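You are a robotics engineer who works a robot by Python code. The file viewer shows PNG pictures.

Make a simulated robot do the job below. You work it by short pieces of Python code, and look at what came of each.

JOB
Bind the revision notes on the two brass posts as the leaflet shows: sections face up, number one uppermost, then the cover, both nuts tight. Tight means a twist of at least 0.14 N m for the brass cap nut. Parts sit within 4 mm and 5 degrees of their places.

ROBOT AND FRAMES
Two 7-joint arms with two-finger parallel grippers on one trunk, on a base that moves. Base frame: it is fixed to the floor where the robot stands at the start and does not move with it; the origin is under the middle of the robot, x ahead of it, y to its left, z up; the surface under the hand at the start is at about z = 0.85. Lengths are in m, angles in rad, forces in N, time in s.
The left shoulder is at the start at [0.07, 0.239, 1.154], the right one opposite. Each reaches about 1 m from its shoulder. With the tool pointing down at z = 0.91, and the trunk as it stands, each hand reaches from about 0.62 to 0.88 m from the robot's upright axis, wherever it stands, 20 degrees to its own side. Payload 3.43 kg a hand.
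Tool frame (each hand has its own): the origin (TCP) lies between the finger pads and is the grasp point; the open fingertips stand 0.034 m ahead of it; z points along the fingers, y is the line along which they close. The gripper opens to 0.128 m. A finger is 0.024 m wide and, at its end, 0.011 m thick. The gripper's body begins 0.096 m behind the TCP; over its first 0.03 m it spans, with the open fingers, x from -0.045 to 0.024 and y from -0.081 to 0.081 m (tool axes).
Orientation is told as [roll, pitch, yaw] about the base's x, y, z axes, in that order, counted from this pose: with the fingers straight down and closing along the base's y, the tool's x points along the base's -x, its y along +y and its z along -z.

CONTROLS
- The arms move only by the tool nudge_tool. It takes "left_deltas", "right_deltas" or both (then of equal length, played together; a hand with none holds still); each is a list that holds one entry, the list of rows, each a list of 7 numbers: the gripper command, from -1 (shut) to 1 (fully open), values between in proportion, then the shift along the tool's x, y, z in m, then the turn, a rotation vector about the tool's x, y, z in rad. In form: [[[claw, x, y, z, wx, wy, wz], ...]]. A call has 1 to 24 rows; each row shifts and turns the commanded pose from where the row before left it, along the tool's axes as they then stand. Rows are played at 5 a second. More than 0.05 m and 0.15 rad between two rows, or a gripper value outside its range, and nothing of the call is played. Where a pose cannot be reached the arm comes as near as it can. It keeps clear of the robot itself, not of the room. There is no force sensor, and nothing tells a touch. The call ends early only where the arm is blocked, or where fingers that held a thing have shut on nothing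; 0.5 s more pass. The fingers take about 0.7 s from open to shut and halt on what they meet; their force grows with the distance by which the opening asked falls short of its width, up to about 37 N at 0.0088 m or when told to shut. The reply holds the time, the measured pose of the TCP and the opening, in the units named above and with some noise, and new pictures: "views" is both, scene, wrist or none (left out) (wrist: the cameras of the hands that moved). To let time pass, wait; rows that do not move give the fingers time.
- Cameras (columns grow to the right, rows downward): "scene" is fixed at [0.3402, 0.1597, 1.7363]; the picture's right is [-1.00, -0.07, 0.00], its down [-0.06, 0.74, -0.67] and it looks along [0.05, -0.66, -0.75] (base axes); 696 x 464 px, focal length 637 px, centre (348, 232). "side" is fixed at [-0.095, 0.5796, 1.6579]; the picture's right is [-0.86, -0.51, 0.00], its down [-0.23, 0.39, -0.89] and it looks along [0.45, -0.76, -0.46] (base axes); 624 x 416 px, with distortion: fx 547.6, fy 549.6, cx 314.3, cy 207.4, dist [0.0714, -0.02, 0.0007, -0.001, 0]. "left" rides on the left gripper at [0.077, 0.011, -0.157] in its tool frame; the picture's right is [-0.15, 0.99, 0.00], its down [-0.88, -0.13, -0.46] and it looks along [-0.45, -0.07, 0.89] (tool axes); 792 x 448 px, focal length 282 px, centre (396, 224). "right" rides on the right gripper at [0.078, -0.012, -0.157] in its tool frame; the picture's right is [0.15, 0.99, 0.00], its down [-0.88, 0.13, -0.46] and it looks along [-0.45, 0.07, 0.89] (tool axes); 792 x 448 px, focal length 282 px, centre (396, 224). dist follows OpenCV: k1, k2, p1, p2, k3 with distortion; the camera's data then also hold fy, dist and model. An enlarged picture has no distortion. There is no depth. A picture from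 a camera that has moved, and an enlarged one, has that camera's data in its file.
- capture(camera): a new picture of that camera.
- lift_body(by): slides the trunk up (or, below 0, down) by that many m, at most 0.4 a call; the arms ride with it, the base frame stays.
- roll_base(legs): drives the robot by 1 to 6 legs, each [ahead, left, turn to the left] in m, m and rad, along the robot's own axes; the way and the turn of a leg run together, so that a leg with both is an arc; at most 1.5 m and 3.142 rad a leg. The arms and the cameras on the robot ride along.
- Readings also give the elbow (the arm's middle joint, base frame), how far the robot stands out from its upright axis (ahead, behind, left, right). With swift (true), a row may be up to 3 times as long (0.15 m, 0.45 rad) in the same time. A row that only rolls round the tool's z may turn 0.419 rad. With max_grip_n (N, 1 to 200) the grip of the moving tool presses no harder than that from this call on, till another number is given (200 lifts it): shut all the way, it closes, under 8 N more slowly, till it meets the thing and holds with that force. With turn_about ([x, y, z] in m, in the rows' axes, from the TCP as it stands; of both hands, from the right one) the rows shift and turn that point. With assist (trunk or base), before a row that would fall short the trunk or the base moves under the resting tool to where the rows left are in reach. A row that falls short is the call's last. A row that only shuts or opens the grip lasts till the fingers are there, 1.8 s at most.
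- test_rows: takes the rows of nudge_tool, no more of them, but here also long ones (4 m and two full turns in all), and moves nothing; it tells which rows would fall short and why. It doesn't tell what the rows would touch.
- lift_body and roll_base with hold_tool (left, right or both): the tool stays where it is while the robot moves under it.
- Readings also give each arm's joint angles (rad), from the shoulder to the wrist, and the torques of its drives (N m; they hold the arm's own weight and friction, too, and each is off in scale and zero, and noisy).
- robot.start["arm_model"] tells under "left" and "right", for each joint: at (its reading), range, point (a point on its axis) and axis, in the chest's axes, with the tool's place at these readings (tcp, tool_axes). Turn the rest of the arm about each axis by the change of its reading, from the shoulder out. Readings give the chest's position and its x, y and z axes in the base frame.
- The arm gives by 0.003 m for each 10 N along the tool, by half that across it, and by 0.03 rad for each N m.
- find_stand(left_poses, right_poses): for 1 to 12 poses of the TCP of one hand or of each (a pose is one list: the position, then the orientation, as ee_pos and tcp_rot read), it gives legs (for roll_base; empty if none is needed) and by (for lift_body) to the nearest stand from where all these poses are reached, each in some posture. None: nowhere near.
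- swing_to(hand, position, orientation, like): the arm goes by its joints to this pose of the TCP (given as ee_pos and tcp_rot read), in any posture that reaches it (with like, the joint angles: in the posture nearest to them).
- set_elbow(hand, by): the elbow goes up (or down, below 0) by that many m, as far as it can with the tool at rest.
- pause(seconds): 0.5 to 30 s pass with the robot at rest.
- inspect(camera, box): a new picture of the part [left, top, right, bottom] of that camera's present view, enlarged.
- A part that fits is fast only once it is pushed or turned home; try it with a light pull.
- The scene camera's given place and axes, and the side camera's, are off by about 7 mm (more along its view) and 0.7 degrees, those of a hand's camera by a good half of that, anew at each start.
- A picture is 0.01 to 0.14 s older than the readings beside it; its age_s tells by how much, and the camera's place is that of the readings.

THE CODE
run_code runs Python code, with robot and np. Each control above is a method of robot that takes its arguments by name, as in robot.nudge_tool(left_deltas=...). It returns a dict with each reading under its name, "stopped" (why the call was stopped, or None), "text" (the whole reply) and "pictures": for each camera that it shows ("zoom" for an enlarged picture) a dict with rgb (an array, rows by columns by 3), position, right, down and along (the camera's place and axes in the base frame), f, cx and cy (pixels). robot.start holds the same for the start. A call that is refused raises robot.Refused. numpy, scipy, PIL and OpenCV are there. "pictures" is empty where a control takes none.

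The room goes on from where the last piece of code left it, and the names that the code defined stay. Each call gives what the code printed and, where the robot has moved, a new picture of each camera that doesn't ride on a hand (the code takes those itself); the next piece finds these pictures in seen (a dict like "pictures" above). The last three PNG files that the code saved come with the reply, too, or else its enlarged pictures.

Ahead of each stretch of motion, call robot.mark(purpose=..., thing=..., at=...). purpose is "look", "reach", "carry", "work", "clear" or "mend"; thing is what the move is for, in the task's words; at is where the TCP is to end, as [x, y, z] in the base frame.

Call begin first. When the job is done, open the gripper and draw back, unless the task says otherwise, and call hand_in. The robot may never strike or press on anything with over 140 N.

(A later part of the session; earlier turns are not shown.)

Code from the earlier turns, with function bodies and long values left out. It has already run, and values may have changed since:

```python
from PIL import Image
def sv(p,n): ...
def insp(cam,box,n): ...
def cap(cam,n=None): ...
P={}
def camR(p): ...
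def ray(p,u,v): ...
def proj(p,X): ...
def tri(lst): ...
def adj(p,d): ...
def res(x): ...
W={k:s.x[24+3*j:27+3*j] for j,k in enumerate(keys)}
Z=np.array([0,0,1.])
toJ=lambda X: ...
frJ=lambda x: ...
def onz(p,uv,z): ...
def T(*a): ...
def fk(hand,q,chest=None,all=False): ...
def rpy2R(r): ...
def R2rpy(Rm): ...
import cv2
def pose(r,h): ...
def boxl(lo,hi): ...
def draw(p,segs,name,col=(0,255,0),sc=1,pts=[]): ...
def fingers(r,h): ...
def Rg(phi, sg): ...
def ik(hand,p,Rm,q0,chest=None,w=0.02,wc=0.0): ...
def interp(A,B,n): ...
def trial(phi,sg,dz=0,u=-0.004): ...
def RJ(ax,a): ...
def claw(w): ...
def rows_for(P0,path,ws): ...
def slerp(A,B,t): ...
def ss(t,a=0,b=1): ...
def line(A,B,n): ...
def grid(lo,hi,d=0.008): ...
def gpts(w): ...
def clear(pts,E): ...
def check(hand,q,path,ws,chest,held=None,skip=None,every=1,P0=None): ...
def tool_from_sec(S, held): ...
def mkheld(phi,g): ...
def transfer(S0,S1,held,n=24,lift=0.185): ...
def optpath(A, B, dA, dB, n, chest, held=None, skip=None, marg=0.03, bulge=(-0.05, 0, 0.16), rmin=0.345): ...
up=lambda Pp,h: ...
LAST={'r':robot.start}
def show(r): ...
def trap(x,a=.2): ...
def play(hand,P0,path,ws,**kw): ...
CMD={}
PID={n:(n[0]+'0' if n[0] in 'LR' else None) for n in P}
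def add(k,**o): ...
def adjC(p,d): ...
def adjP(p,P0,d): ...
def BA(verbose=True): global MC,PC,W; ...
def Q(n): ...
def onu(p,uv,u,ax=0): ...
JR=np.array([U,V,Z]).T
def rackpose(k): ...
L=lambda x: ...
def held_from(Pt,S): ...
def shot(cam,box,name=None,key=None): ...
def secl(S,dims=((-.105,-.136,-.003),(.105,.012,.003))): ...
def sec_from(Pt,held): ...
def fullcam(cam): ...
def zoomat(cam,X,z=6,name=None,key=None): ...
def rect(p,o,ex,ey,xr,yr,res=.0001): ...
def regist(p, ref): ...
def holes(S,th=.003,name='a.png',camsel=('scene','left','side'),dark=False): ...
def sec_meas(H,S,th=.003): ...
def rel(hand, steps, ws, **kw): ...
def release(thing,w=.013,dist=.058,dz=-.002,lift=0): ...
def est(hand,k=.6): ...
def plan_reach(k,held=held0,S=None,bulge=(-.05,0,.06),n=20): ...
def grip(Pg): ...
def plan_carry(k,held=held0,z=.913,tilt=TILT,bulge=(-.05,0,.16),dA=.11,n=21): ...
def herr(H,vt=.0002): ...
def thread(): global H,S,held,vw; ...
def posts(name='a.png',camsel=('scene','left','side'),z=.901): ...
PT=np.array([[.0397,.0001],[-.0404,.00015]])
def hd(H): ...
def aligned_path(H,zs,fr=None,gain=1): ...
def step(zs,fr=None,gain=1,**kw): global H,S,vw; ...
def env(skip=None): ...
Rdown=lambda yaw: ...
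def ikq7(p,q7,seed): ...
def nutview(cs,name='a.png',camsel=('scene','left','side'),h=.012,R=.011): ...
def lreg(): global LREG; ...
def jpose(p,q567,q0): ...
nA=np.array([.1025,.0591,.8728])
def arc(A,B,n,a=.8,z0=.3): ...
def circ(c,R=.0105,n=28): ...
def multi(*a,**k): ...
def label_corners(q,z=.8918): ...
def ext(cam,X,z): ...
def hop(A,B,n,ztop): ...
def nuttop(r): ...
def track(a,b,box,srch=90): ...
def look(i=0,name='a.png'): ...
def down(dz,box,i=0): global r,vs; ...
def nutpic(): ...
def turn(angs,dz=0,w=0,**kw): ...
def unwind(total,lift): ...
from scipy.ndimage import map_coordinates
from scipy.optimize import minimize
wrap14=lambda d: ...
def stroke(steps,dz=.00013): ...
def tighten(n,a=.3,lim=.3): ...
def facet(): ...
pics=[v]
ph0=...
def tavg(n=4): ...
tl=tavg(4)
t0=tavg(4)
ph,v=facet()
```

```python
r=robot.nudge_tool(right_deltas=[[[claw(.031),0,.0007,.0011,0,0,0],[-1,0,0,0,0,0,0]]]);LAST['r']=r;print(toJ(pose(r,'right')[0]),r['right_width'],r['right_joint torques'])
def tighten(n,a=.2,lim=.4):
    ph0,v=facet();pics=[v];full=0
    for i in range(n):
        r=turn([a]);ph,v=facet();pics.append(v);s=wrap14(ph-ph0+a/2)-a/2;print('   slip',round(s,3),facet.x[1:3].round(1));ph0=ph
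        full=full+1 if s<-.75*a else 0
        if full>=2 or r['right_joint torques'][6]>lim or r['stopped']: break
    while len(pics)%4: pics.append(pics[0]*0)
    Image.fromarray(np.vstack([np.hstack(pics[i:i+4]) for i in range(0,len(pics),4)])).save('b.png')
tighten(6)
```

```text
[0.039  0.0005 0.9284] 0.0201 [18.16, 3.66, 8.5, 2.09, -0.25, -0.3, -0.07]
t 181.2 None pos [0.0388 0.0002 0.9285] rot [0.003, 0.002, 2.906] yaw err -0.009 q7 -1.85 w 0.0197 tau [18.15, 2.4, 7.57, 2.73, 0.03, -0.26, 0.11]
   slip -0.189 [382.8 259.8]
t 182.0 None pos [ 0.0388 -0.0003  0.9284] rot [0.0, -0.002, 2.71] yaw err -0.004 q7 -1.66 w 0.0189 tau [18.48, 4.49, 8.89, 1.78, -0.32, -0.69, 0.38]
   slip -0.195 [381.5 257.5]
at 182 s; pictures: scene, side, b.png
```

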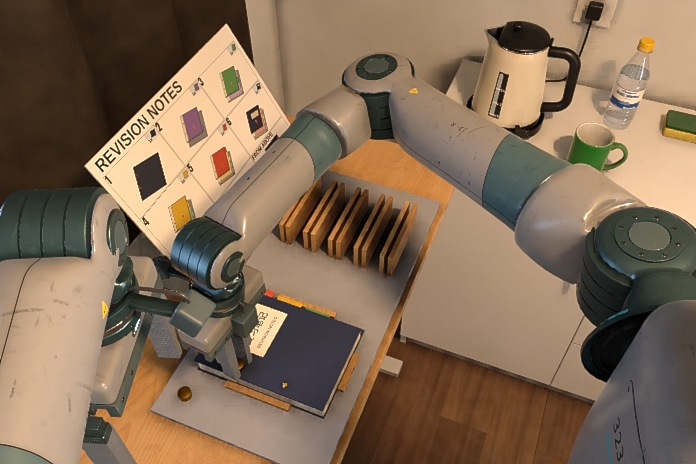

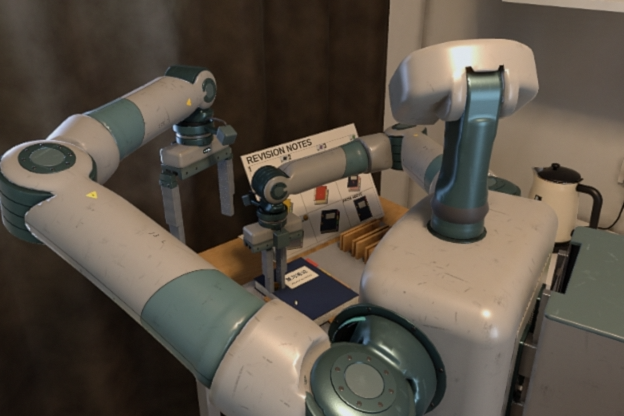

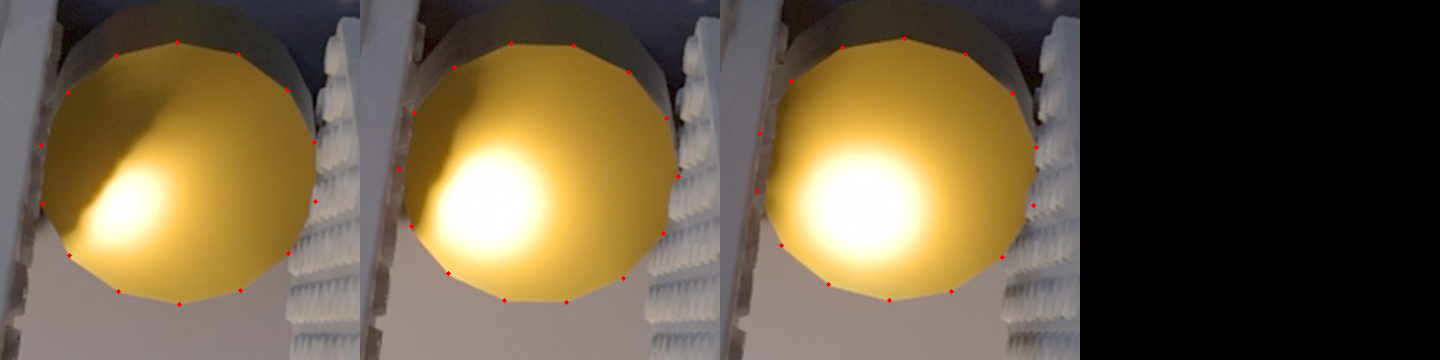

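```python
from scipy.spatial import cKDTree
r=LAST['r'];Pl=pose(r,'left');Fl,Bl=gpts(.128);tree=cKDTree(Pl[0]+np.vstack([Fl,Bl])@Pl[1].T);ch=np.array(r['chest position'])
def lclear(q,path):
    out=[]
    for p,Rm in path:
        q,e=ik('right',p,Rm,q,ch,wc=.002);_,_,pts,ax=fk('right',q,ch,all=True);wr=p-.236*Rm[:,2]
        cam=p+grid((.04,-.032,-.195),(.103,.008,-.15),.008)@Rm.T
        out.append((tree.query(cam)[0].min(),tree.query(wr+np.linspace(-.02,.02,5)[:,None]*ax[5])[0].min()-.052))
    return np.array(out).T.round(3)
Ps=pose(r,'right');YA=3.0
PA=(frJ([*nA[:2],.9095]),Rdown(YA))
def hop2(A,B,n,ztop,a=(.2,.75),zu=.3,zd=.6,rot=(.15,.8)):
    out=[]
    for t in np.arange(1,n+1)/n:
        p=A[0]+(B[0]-A[0])*ss(t,*a);p[2]=A[0][2]+(ztop-A[0][2])*ss(t,0,zu)+(B[0][2]-ztop)*ss(t,zd,1);out.append((p,slerp(A[1],B[1],trap((t-rot[0])/(rot[1]-rot[0])))))
    return out
path=[Ps]+hop2(Ps,PA,13,frJ([0,0,.947])[2]);qa=np.array(r['right_joint angles'])
check('right',qa,path,.034,ch,P0=Ps);print(lclear(qa,path))
PN=(frJ([*PT[1],.943]),Rdown(4.1));path2=hop2(up(PA,-.011),PN,16,frJ([0,0,.948])[2],a=(.15,.7),zu=.28,zd=.65,rot=(.35,1))
print(lclear(qa,path2))
print(robot.test_rows(right_deltas=[rows_for(Ps,path[1::2]+[up(PA,-.011)]+path2[1::2]+[(PN[0]-Z*.012,Rdown(4.1-a)) for a in (0,1,2,3,4,5,5.75)],.034)])['text'])
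```

```text
0 [ 0.039 -0.     0.928] [ 1.43  0.96 -1.6   1.99  1.44 -1.47 -1.67] 0.0 F (0.0024, 'stack') B (0.1234, 'postF') S  arm (0.2634, 'postF')
1 [ 0.039 -0.     0.931] [ 1.43  0.96 -1.6   1.99  1.44 -1.47 -1.67] 0.0 F (0.0054, 'stack') B (0.1265, 'postF') S  arm (0.2665, 'postF')
2 [ 0.039 -0.     0.938] [ 1.45  0.96 -1.6   1.99  1.45 -1.48 -1.67] 0.0 F (0.012, 'stack') B (0.1331, 'postF') S  arm (0.2731, 'postF')
3 [0.039 0.    0.944] [ 1.46  0.96 -1.6   1.99  1.47 -1.49 -1.68] 0.0 F (0.017, 'postF') B (0.1387, 'leaf6') S  arm (0.2795, 'postF')
4 [0.045 0.006 0.947] [ 1.47  0.94 -1.61  1.97  1.47 -1.49 -1.72] 0.0 F (0.0147, 'postF') B (0.138, 'leaf6') S  arm (0.2804, 'leaf7')
5 [0.055 0.015 0.947] [ 1.48  0.91 -1.61  1.93  1.48 -1.48 -1.78] 0.0 F (0.012, 'postF') B (0.137, 'leaf6') S  arm (0.2751, 'leaf7')
6 [0.068 0.027 0.947] [ 1.48  0.87 -1.62  1.88  1.48 -1.48 -1.84] 0.0 F (0.0187, 'postF') B (0.1389, 'leaf6') S  arm (0.2694, 'leaf7')
7 [0.081 0.04  0.947] [ 1.49  0.84 -1.62  1.82  1.49 -1.48 -1.9 ] 0.0 F (0.021, 'stack') B (0.142, 'postF') S  arm (0.2637, 'leaf7')
8 [0.093 0.05  0.947] [ 1.49  0.8  -1.62  1.77  1.5  -1.48 -1.96] 0.0 F (0.0219, 'stack') B (0.1419, 'leaf4') S  arm (0.2593, 'leaf7')
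9 [0.101 0.057 0.942] [ 1.49  0.78 -1.63  1.74  1.5  -1.47 -2.01] 0.0 F (0.0208, 'stack') B (0.1373, 'leaf4') S  arm (0.2548, 'leaf7')
10 [0.102 0.059 0.933] [ 1.48  0.77 -1.64  1.72  1.49 -1.45 -2.04] 0.0 F (0.0163, 'stack') B (0.1297, 'postF') S  arm (0.2504, 'leaf7')
11 [0.102 0.059 0.922] [ 1.47  0.77 -1.65  1.72  1.47 -1.43 -2.04] 0.0 F (0.015, 'stack') B (0.1193, 'postF') S  arm (0.2463, 'leaf7')
12 [0.102 0.059 0.913] [ 1.46  0.77 -1.65  1.71  1.46 -1.42 -2.04] 0.0 F (0.015, 'stack') B (0.1107, 'postF') S  arm (0.2431, 'leaf6')
13 [0.102 0.059 0.91 ] [ 1.45  0.77 -1.66  1.71  1.46 -1.42 -2.04] 0.0 F (0.0135, 'board') B (0.1072, 'postF') S  arm (0.2416, 'leaf6')
max step 0.018002558883035622 0.04290042131207829
[[0.114 0.114 0.113 0.111 0.107 0.103 0.102 0.103 0.107 0.11  0.111 0.113 0.116 0.117]
 [0.057 0.056 0.055 0.055 0.05  0.042 0.035 0.027 0.022 0.021 0.023 0.026 0.028 0.028]]
[[0.119 0.114 0.109 0.099 0.086 0.073 0.064 0.06  0.049 0.036 0.025 0.02  0.023 0.025 0.025 0.025]
 [0.029 0.027 0.021 0.018 0.018 0.02  0.028 0.041 0.05  0.058 0.062 0.062 0.062 0.062 0.062 0.062]]
every row is in reach
at 182 s; pictures: scene, side
```

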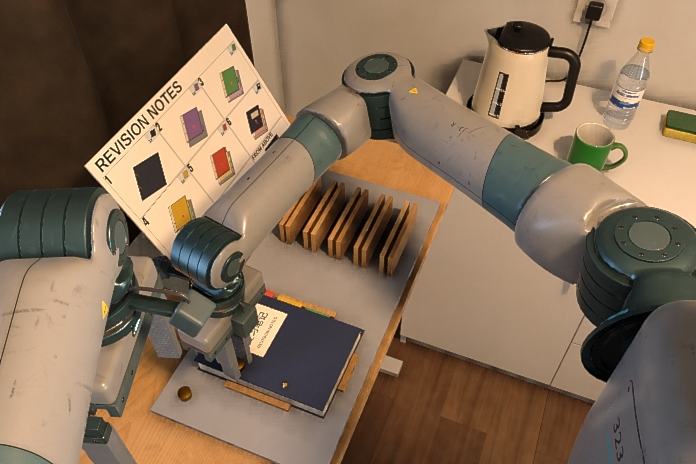

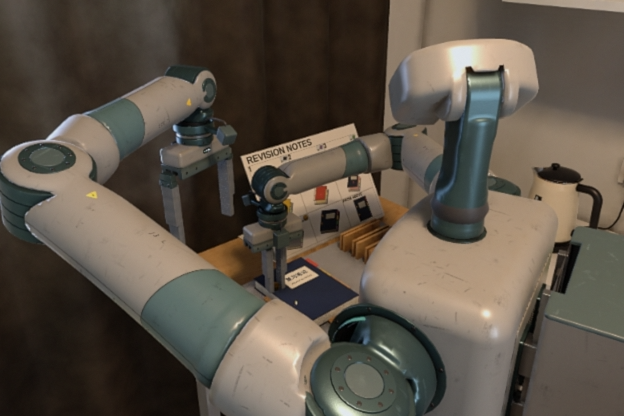

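```python
robot.mark(purpose='reach',thing='second brass cap nut',at=L(frJ([*nA[:2],.8985])))
r=play('right',Ps,path,.034)
vs=multi(frJ(nA),fingers(r,'right')+circ(frJ(nA)))
p=robot.inspect(camera='right',box=[330,160,462,235])['pictures']['zoom'];sv(p,'b.png');P['Rq']=p;PID['Rq']=None
ph,v=facet();print(facet.x)
Pt=pose(r,'right');X=onz(Q('Rq'),facet.x[1:3]+.5,frJ(nA)[2]);print('nut in tool',Pt[1].T@(X-Pt[0]),'by reading',Pt[1].T@(frJ(nA)-Pt[0]))
posts('c.png')
```

```text
t 185.5 stopped None | pos J [0.1027 0.0587 0.9083] err mm [ 0.2 -0.4 -1.2] rot err [ 0.003 -0.006 -0.011] w 0.0342
  q [1.429, 0.777, -1.609, 1.731, 1.44, -1.449, -2.023] tau [22.49, 2.02, 9.61, 2.33, -0.16, -0.01, 0.04] chest [0.0051, -0.0025, 1.2374]
[  0.2242 381.4865 289.0777  94.5399  87.7881]
nut in tool [-0.0077  0.0023  0.0355] by reading [-0.0003 -0.0004  0.0355]
left reg [-0.5992 -1.8133] 0.91658425
at 185 s; pictures: scene, side, a.png, b.png, c.png
```

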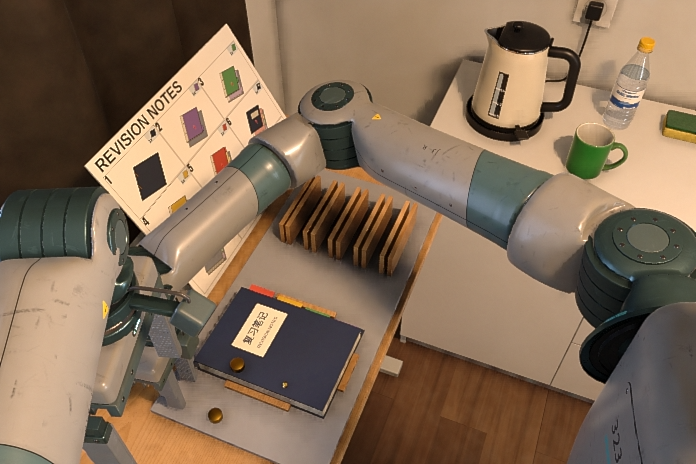

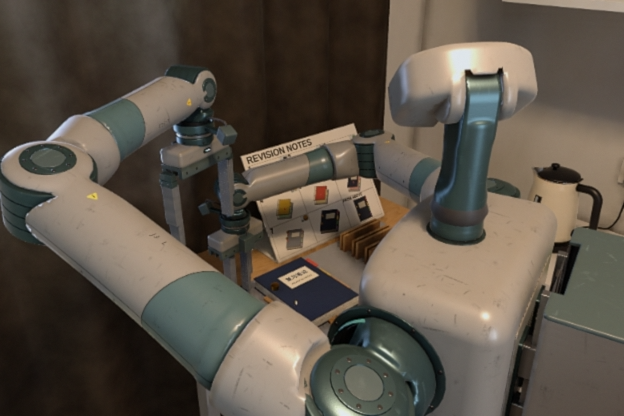

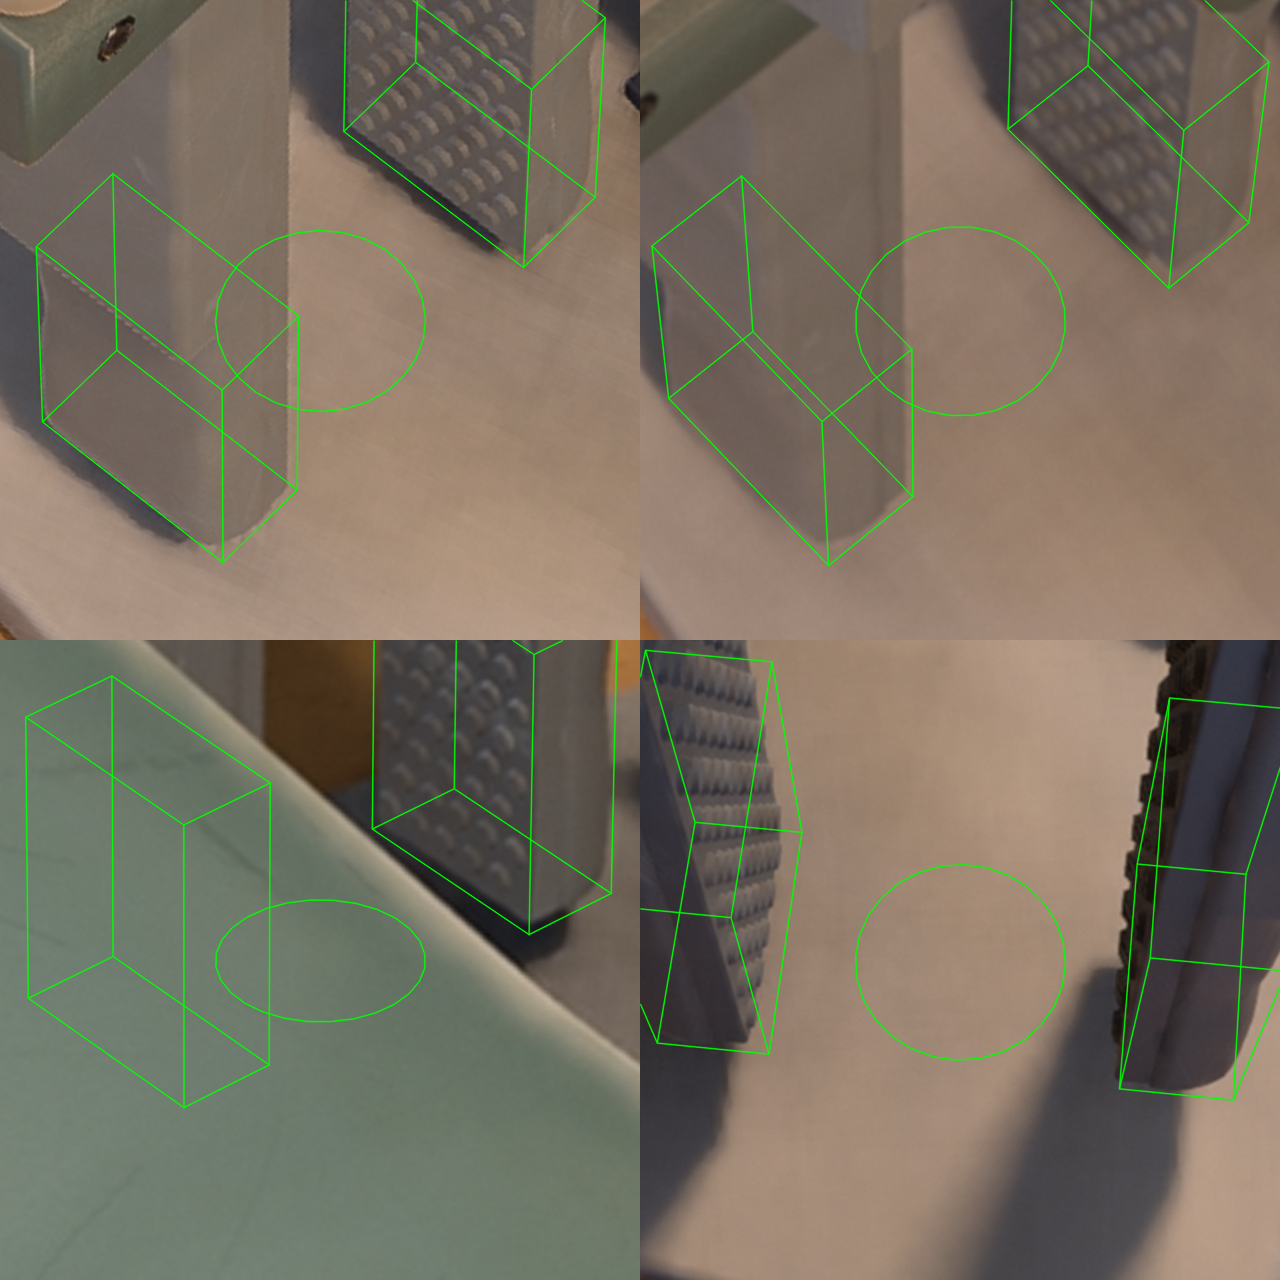

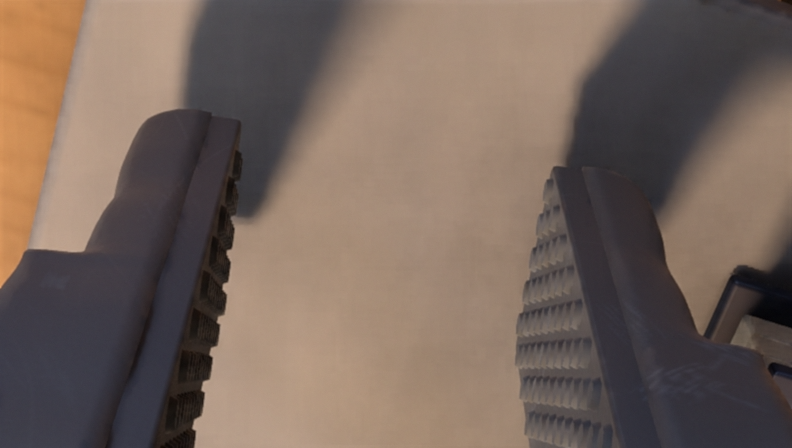

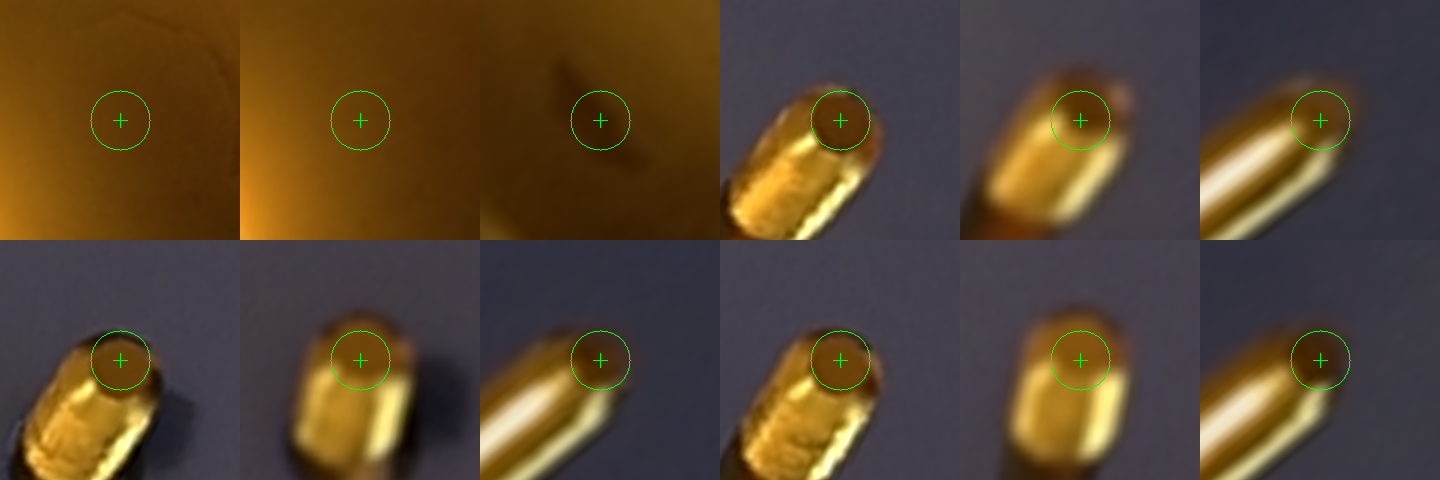

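```python
print(r['text'])
c=toJ(onz(fullcam('scene'),(215,414),frJ(nA)[2]));print(c,lreg())
nutview([c,np.array([*PT[0],.9026])],camsel=('scene','left','right'),h=.0105,R=.0105)
cap('right','b.png');shot('scene',[130,320,330,450],'c.png');
```

```text
time_s: 185.5
left_ee_pos: [0.5573, -0.1011, 1.1777]
left_tcp_rot: [0.001, 0.002, 0.002]
left_width: 0.1283
left_joint angles: [1.887, 0.047, -1.513, 1.466, -1.267, 1.672, -1.698]
left_joint torques: [19.78, 3.92, 13.69, -1.35, -0.36, 0.01, -0.37]
left_elbow: [0.4791, 0.2311, 1.373]
right_ee_pos: [0.6176, -0.2618, 0.9066]
right_tcp_rot: [-0.002, 0.006, 2.989]
right_width: 0.0342
right_joint angles: [1.429, 0.777, -1.609, 1.731, 1.44, -1.449, -2.023]
right_joint torques: [22.49, 2.02, 9.61, 2.33, -0.16, -0.01, 0.04]
right_elbow: [0.396, -0.5153, 1.1907]
right joints allow a turn about the tool's z of: [5.061, -0.873]
trunk travel left (down, up): [-0.719, 0.221]
robot x, y, heading: [0.0011, 0.0011, 0.001]
stands out: [0.717, 0.299, 0.305, 0.593]
chest position: [0.0051, -0.0025, 1.2374]
chest axes: [[1.0, 0.0, -0.0045], [0.0, 1.0, 0.0015], [0.0045, -0.0015, 1.0]]
[0.0419 0.0723 0.8728] [-0.0006 -0.0018]
at 185 s; pictures: a.png, b.png, c.png
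```

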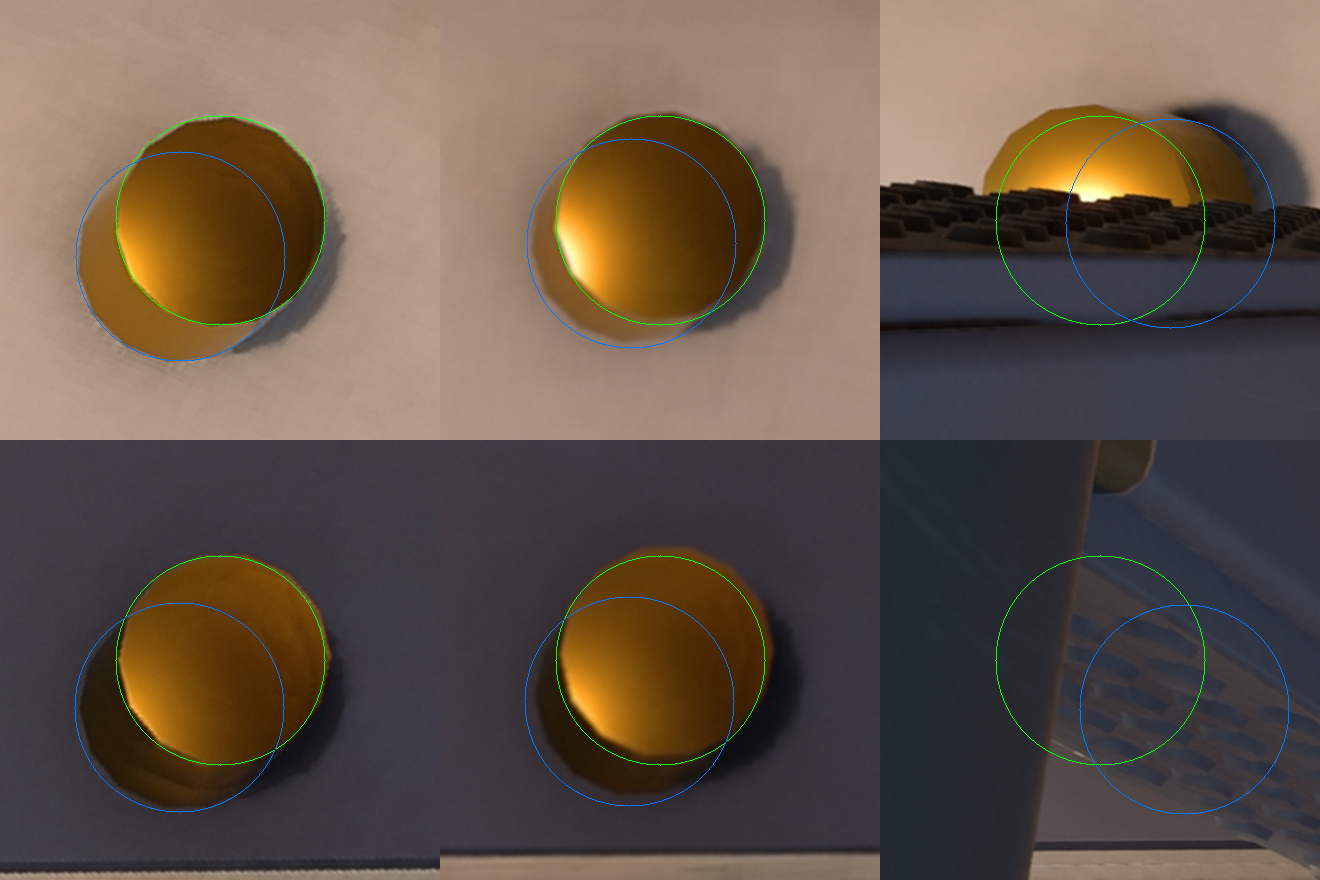

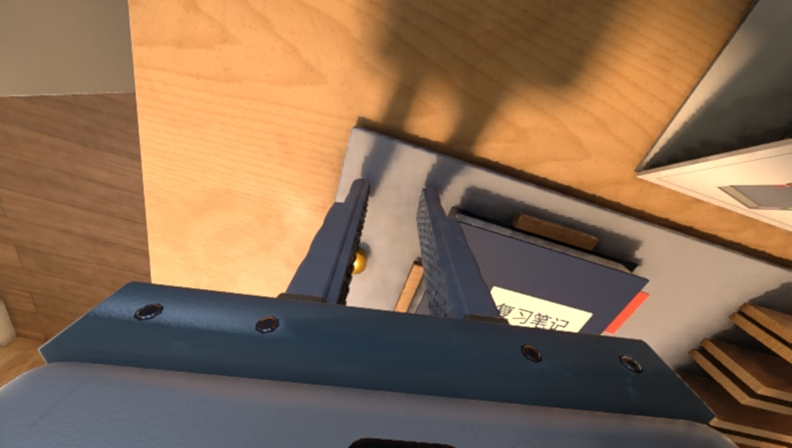

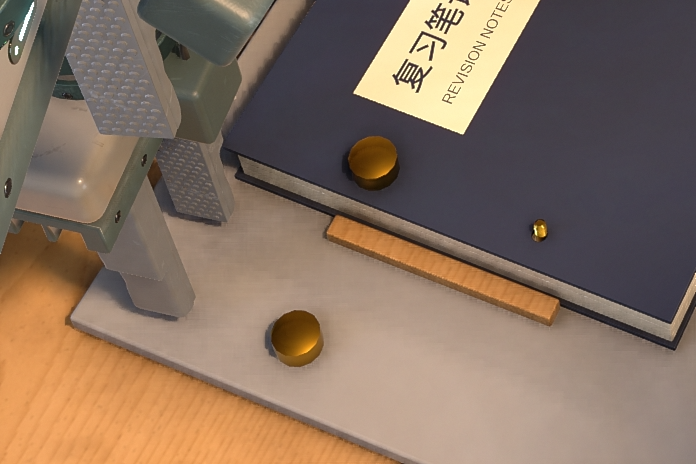

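```python
nA=np.array([.0421,.0721,.8728]);PT[1]=[-.0400,-.0002];PT[0]=[.0402,-.0004]
Pl=pose(r,'left');Pl2=(Pl[0]+JR@[.025,.075,0],Pl[1]);Ps=est('right');YA=3.1
PA=(frJ([*nA[:2],.9105]),Rdown(YA));n=9
lp=[(Pl[0]+(Pl2[0]-Pl[0])*ss(t,0,.65),Pl[1]) for t in np.arange(1,n+1)/n]
rp=hop2(Ps,PA,n,frJ([0,0,.918])[2],a=(.15,.9),zu=.3,zd=.7)
qa=np.array(r['right_joint angles'])
for a,b in zip(lp,rp):
    tree=cKDTree(a[0]+np.vstack([Fl,Bl])@a[1].T);print(lclear(qa,[b]).ravel(),end=' ')
kw2=dict(left_deltas=[rows_for(Pl,lp,.128)],right_deltas=[rows_for(Ps,rp,.034)])
t=robot.test_rows(**kw2)['text'];print(t)
if t.startswith('every row'):
    robot.mark(purpose='reach',thing='second brass cap nut',at=L(frJ([*nA[:2],.8985])))
    r=robot.nudge_tool(**kw2);LAST['r']=r;CMD['right']=PA;print(r['stopped'],toJ(pose(r,'right')[0]),toJ(pose(r,'left')[0]),r['right_tcp_rot'])
    LREG=np.zeros(2)
    vs=multi(frJ(nA),fingers(r,'right')+circ(frJ(nA)))
    P['Rq']=robot.inspect(camera='right',box=[330,160,462,235])['pictures']['zoom']
    ph,v=facet();print(facet.x);Image.fromarray(v).save('b.png')
    Pt=pose(r,'right');X=onz(Q('Rq'),facet.x[1:3]+.5,frJ(nA)[2]);print('nut in tool',Pt[1].T@(X-Pt[0]),'by reading',Pt[1].T@(frJ(nA)-Pt[0]))
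```

```text
[0.116 0.032] [0.114 0.038] [0.11  0.048] [0.108 0.058] [0.106 0.064] [0.101 0.065] [0.096 0.064] [0.095 0.065] [0.096 0.066] every row is in reach
None [0.0429 0.0716 0.91  ] [0.0191 0.268  1.1812] [0.004, 0.0, 3.097]
[  0.7644 370.993  231.7542  88.7792  82.5394]
nut in tool [-0.001  -0.0016  0.0372] by reading [-0.0006 -0.0009  0.0372]
at 189 s; pictures: scene, side, a.png, b.png
```

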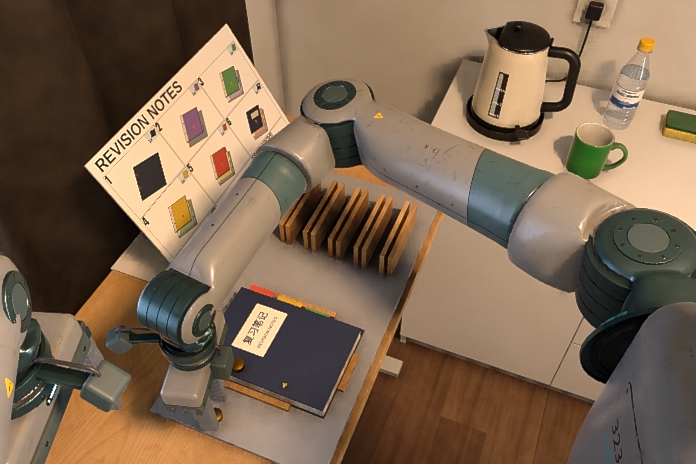

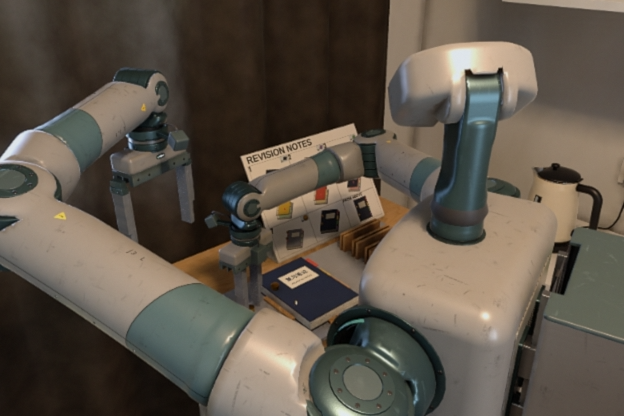

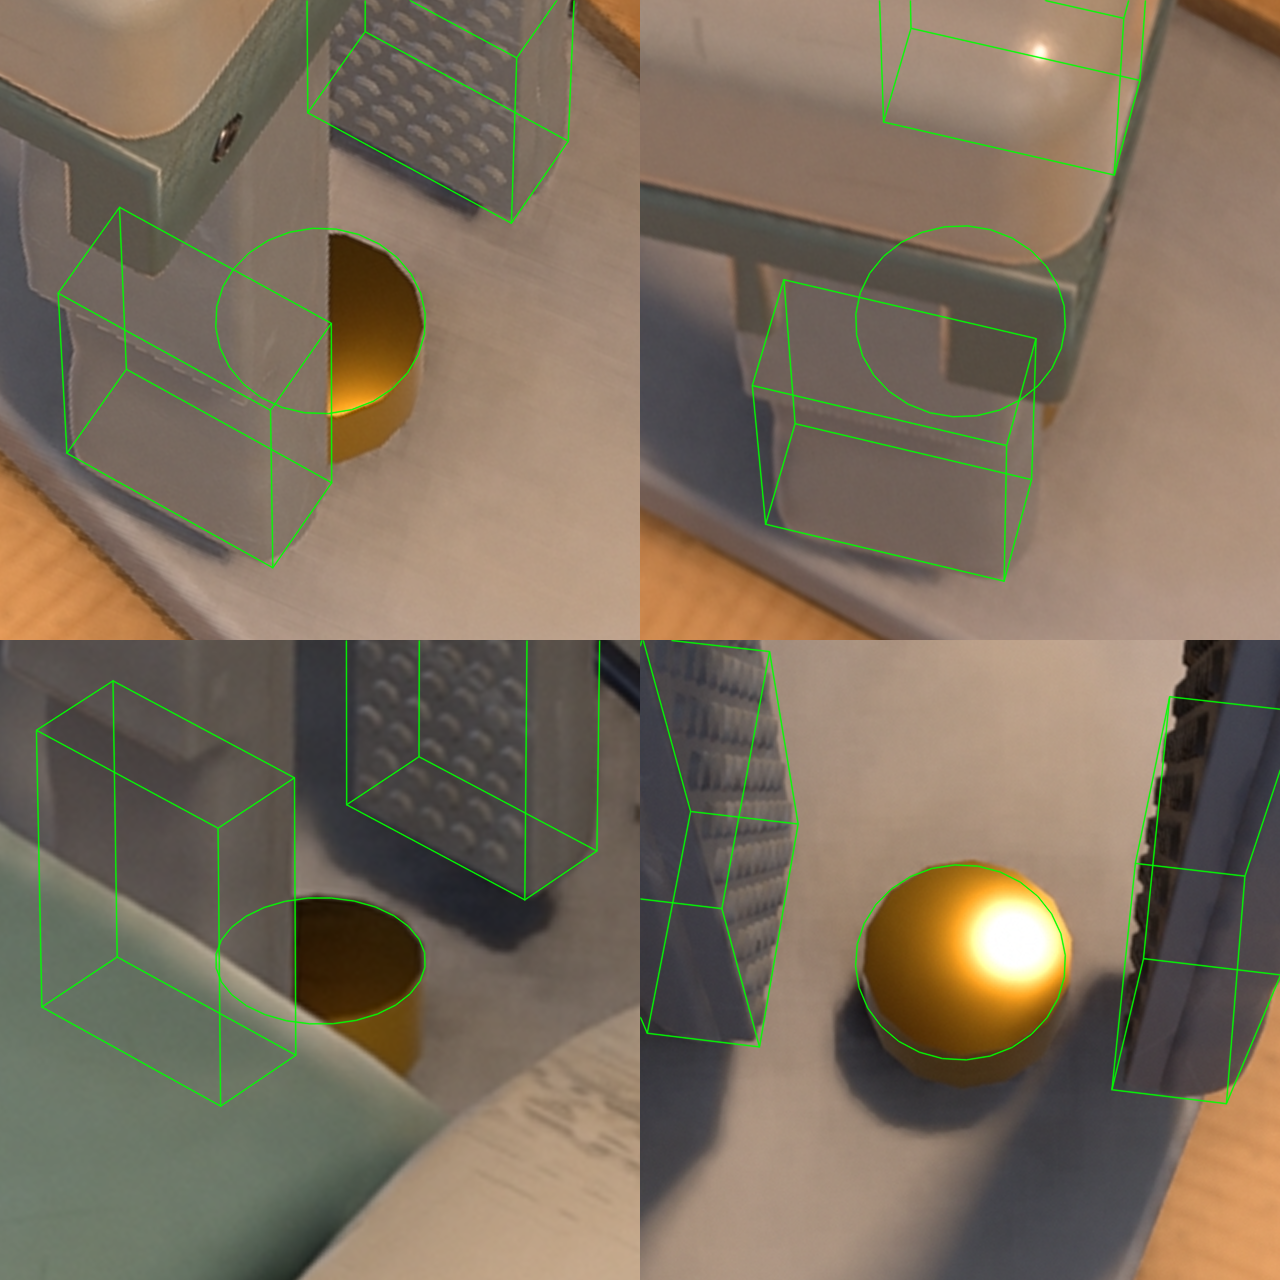

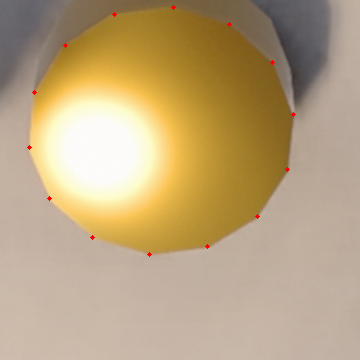

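```python
d=(Pt[1]@[-.0009,-.0014,0])@JR;d[2]=0
r=rel('right',[d*.8+[0,0,-.003],d+[0,0,-.008],d+[0,0,-.0118],d+[0,0,-.0118]],[.034,.034,.034,0])
ph,v=facet();print(facet.x);Image.fromarray(v).save('b.png')
vs=multi(frJ(nA),fingers(r,'right')+circ(frJ(nA)))
Ps=est('right');PN=(frJ([*PT[1],.9425]),Rdown(4.15))
path=hop2(Ps,PN,14,frJ([0,0,.952])[2],a=(.18,.85),zu=.4,zd=.7,rot=(.1,.95))
qa=np.array(r['right_joint angles']);check('right',qa,path,.021,ch,P0=Ps);print(lclear(qa,path).min(1))
print(robot.test_rows(right_deltas=[rows_for(Ps,path+[(PN[0]-Z*.012,Rdown(4.15-a)) for a in (0,1,2,3,4,5,5.8)],0)])['text'])
```

```text
t 190.1 stopped None | pos J [0.0415 0.0716 0.8985] err mm [-0.2 -1.   0.3] rot err [-0.001  0.002 -0.   ] w 0.0197
  q [1.412, 0.785, -1.635, 1.916, 1.398, -1.443, -1.953] tau [21.58, 3.24, 9.69, 2.64, -0.11, -0.05, 0.0] chest [0.0052, -0.0021, 1.2378]
[  0.331  382.122  264.0967  92.9222  86.7628]
0 [0.042 0.072 0.903] [ 1.41  0.78 -1.64  1.9   1.4  -1.44 -1.96] 0.0 F (0.0068, 'board') B (0.0982, 'postF') S  arm (0.2459, 'postF')
1 [0.042 0.072 0.914] [ 1.43  0.78 -1.64  1.91  1.42 -1.45 -1.97] 0.0 F (0.0179, 'board') B (0.1093, 'postF') S  arm (0.2565, 'postF')
2 [0.041 0.072 0.928] [ 1.46  0.79 -1.64  1.92  1.45 -1.47 -2.01] 0.0 F (0.032, 'board') B (0.1233, 'postF') S  arm (0.2698, 'postF')
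3 [0.036 0.067 0.941] [ 1.48  0.8  -1.64  1.95  1.47 -1.48 -2.1 ] 0.0 F (0.032, 'stack') B (0.1366, 'postF') S  arm (0.282, 'postF')
4 [0.027 0.06  0.95 ] [ 1.5   0.83 -1.64  1.99  1.48 -1.48 -2.2 ] 0.0 F (0.0317, 'stack') B (0.1455, 'postF') S  arm (0.2901, 'postF')
5 [0.016 0.05  0.952] [ 1.51  0.85 -1.65  2.03  1.48 -1.48 -2.29] 0.0 F (0.0281, 'stack') B (0.1471, 'postF') S  arm (0.2917, 'postF')
6 [0.004 0.038 0.952] [ 1.52  0.89 -1.66  2.08  1.47 -1.47 -2.38] 0.0 F (0.0261, 'stack') B (0.1471, 'postF') S  arm (0.2913, 'postF')
7 [-0.009  0.027  0.952] [ 1.52  0.92 -1.67  2.13  1.47 -1.47 -2.47] 0.0 F (0.026, 'stack') B (0.147, 'postN') S  arm (0.2894, 'postN')
8 [-0.021  0.016  0.952] [ 1.53  0.95 -1.68  2.18  1.46 -1.47 -2.57] 0.0 F (0.0196, 'postN') B (0.147, 'postN') S  arm (0.2878, 'postN')
9 [-0.031  0.007  0.952] [ 1.53  0.97 -1.69  2.22  1.46 -1.46 -2.67] 0.0 F (0.0173, 'postN') B (0.1469, 'postN') S  arm (0.2871, 'postN')
10 [-0.038  0.002  0.95 ] [ 1.53  0.99 -1.7   2.24  1.45 -1.46 -2.77] 0.0 F (0.0162, 'postN') B (0.1451, 'postF') S  arm (0.2851, 'postN')
11 [-0.04  -0.     0.947] [ 1.53  1.   -1.71  2.25  1.44 -1.45 -2.85] 0.0 F (0.0141, 'postN') B (0.1419, 'postF') S  arm (0.2819, 'postN')
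12 [-0.04  -0.     0.944] [ 1.53  0.99 -1.72  2.25  1.44 -1.44 -2.89] 0.0 F (0.0117, 'postN') B (0.1389, 'postN') S  arm (0.2789, 'postN')
13 [-0.04  -0.     0.942] [ 1.53  0.99 -1.73  2.24  1.43 -1.44 -2.89] 0.0 F (0.0107, 'postN') B (0.1375, 'postN') S  arm (0.2775, 'postN')
max step 0.01729450926927663 0.11060977955714417
[0.065 0.061]
every row is in reach
at 190 s; pictures: scene, side, b.png, a.png
```

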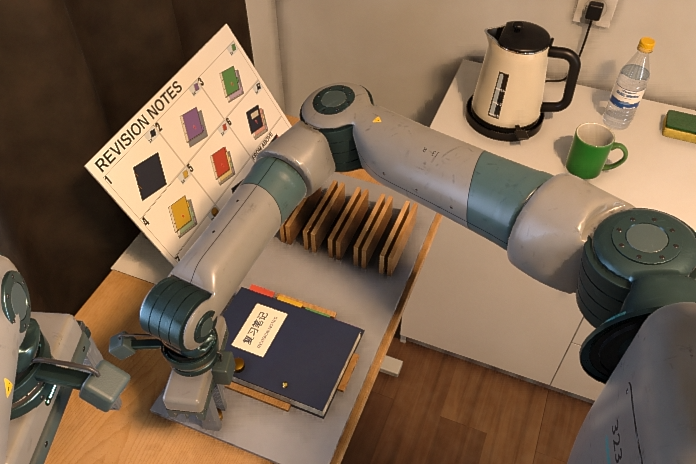

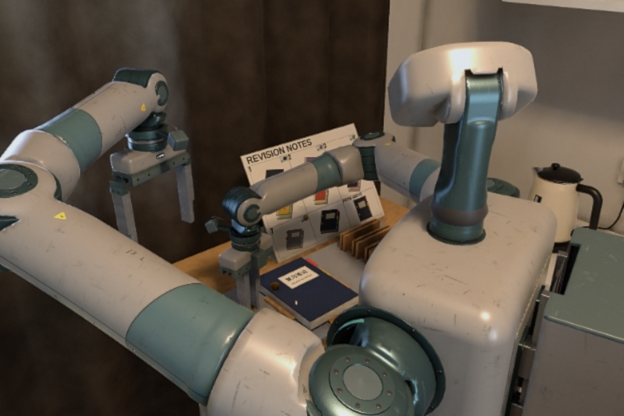

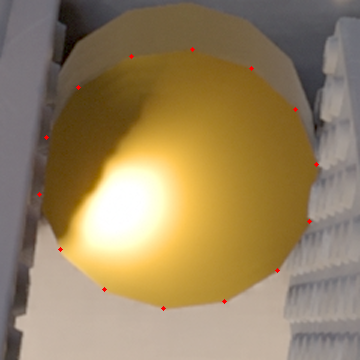

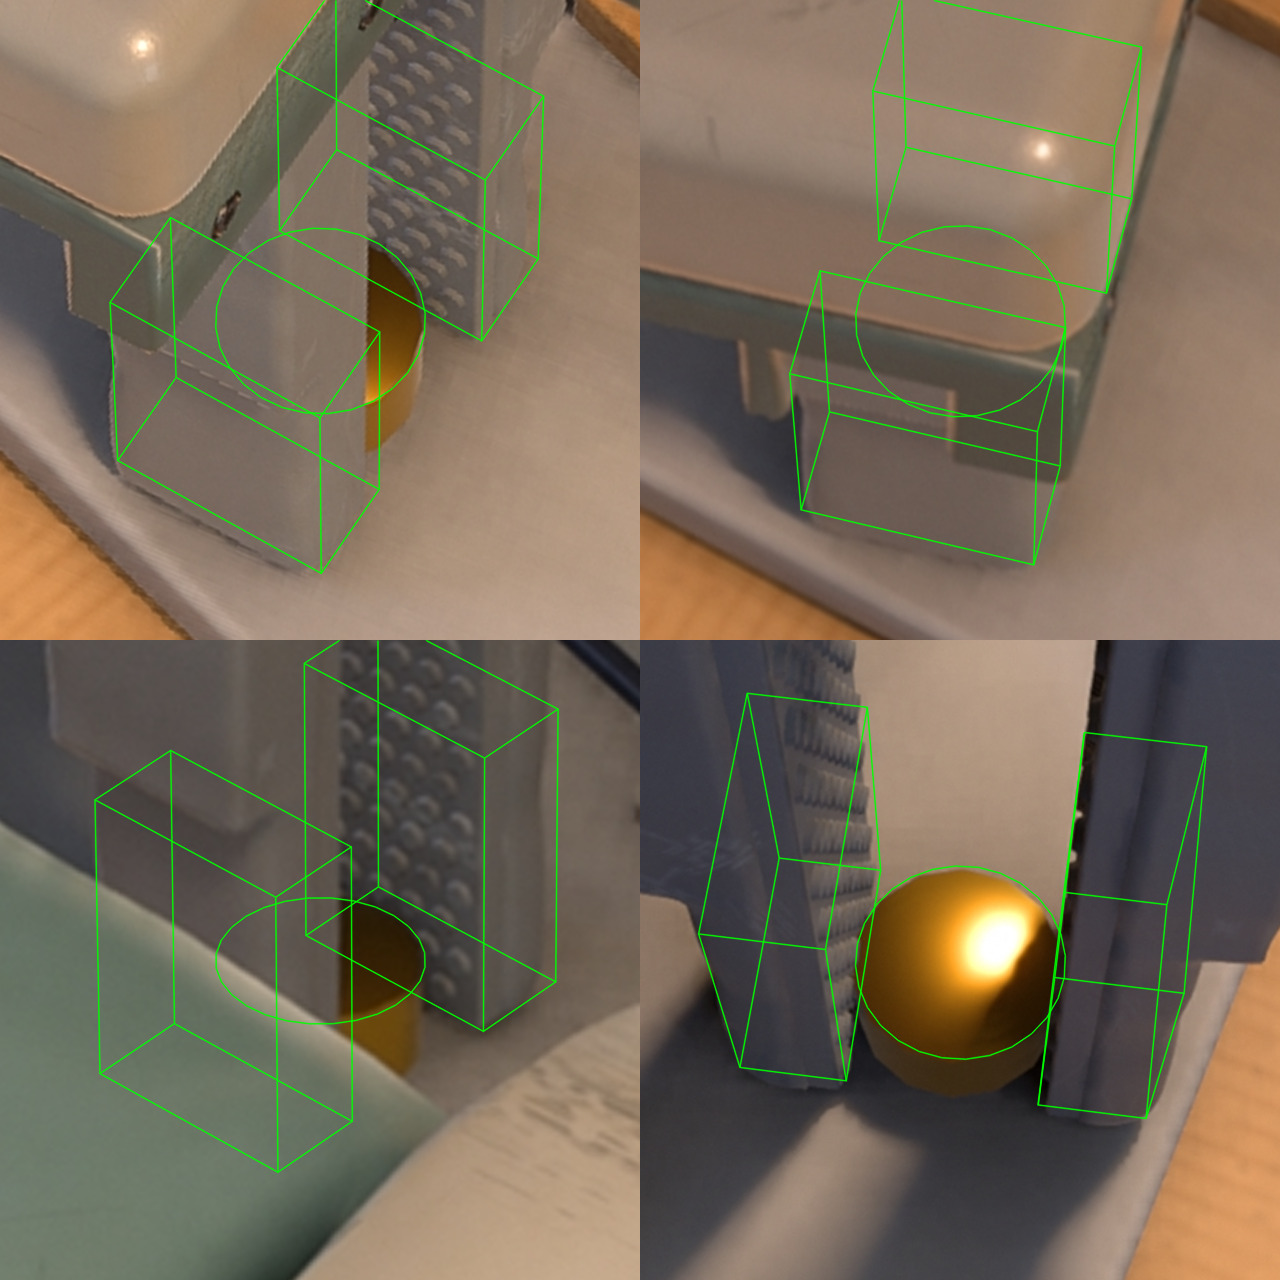

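```python
robot.mark(purpose='carry',thing='second brass cap nut',at=L(frJ([*PT[1],.931])))
r=play('right',Ps,path,0)
NUT=np.array([0.0001,0,.0258]);print(lreg(),toJ(nuttop(r)))
def look(i=1,name='a.png',zt=None):
    r=LAST['r'];zt=zt or toJ(nuttop(r))[2]
    return multi(frJ([*PT[i],.906]),circ(frJ([*PT[i],zt]))+circ(frJ([*PT[i],zt-.0105]))+[(W['stop1'],W['stop2'])],half=.04,name=name,pts=[W['stop2']])
vs=look();ph,v=facet();print(facet.x)
```

```text
t 193.3 stopped None | pos J [-0.0405  0.0002  0.942 ] err mm [-0.5  0.4 -0.5] rot err [-0.002 -0.     0.001] w 0.0197
  q [1.485, 1.0, -1.651, 2.258, 1.433, -1.485, -2.883] tau [17.09, 1.59, 8.5, 2.72, -0.19, -0.08, 0.0] chest [0.0063, -0.0012, 1.2376]
[-0.0008  0.0007] [-0.0405  0.0002  0.9162]
[  0.323  382.3799 264.0611  92.5282  86.5701]
at 193 s; pictures: scene, side, a.png
```

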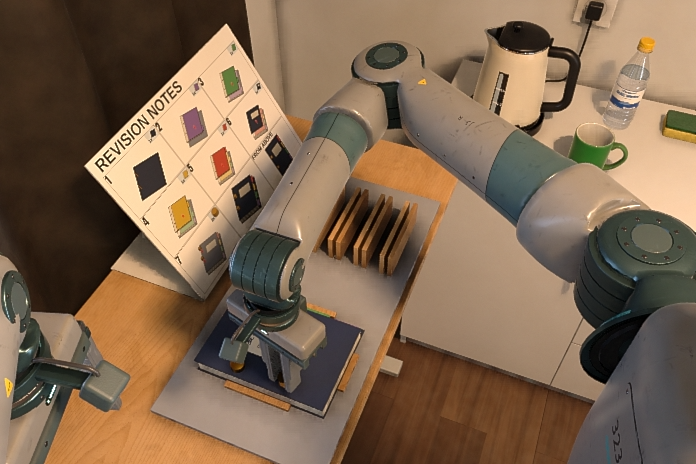

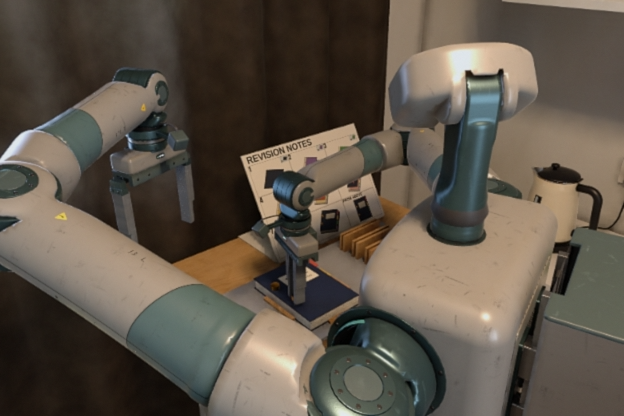

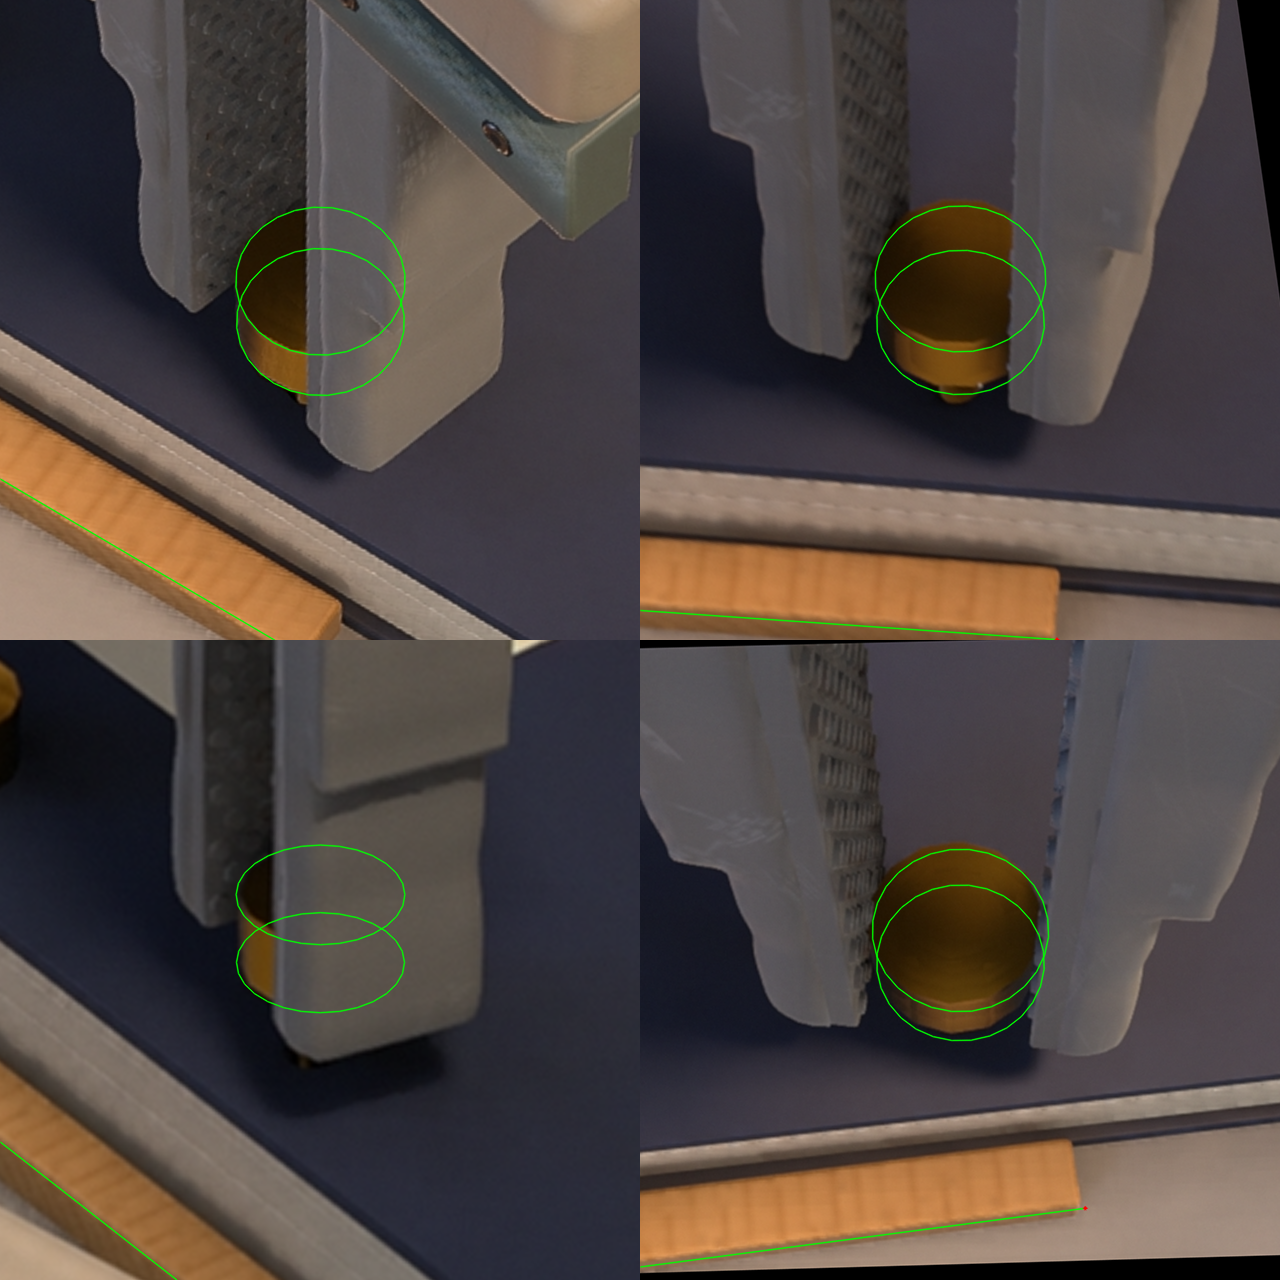

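```python
r=rel('right',[(0,.0004,-.0015),(0,.0004,-.004),(0,.0004,-.007)],0);vs=look()
```

```text
t 194.3 stopped None | pos J [-0.0393 -0.0005  0.9365] err mm [ 1.2 -1.1  1.5] rot err [0. 0. 0.] w 0.0197
  q [1.473, 0.995, -1.655, 2.253, 1.419, -1.478, -2.882] tau [17.11, 1.29, 8.63, 2.31, -0.24, 0.04, 0.11] chest [0.0063, -0.0012, 1.2376]
at 194 s; pictures: scene, side, a.png
```

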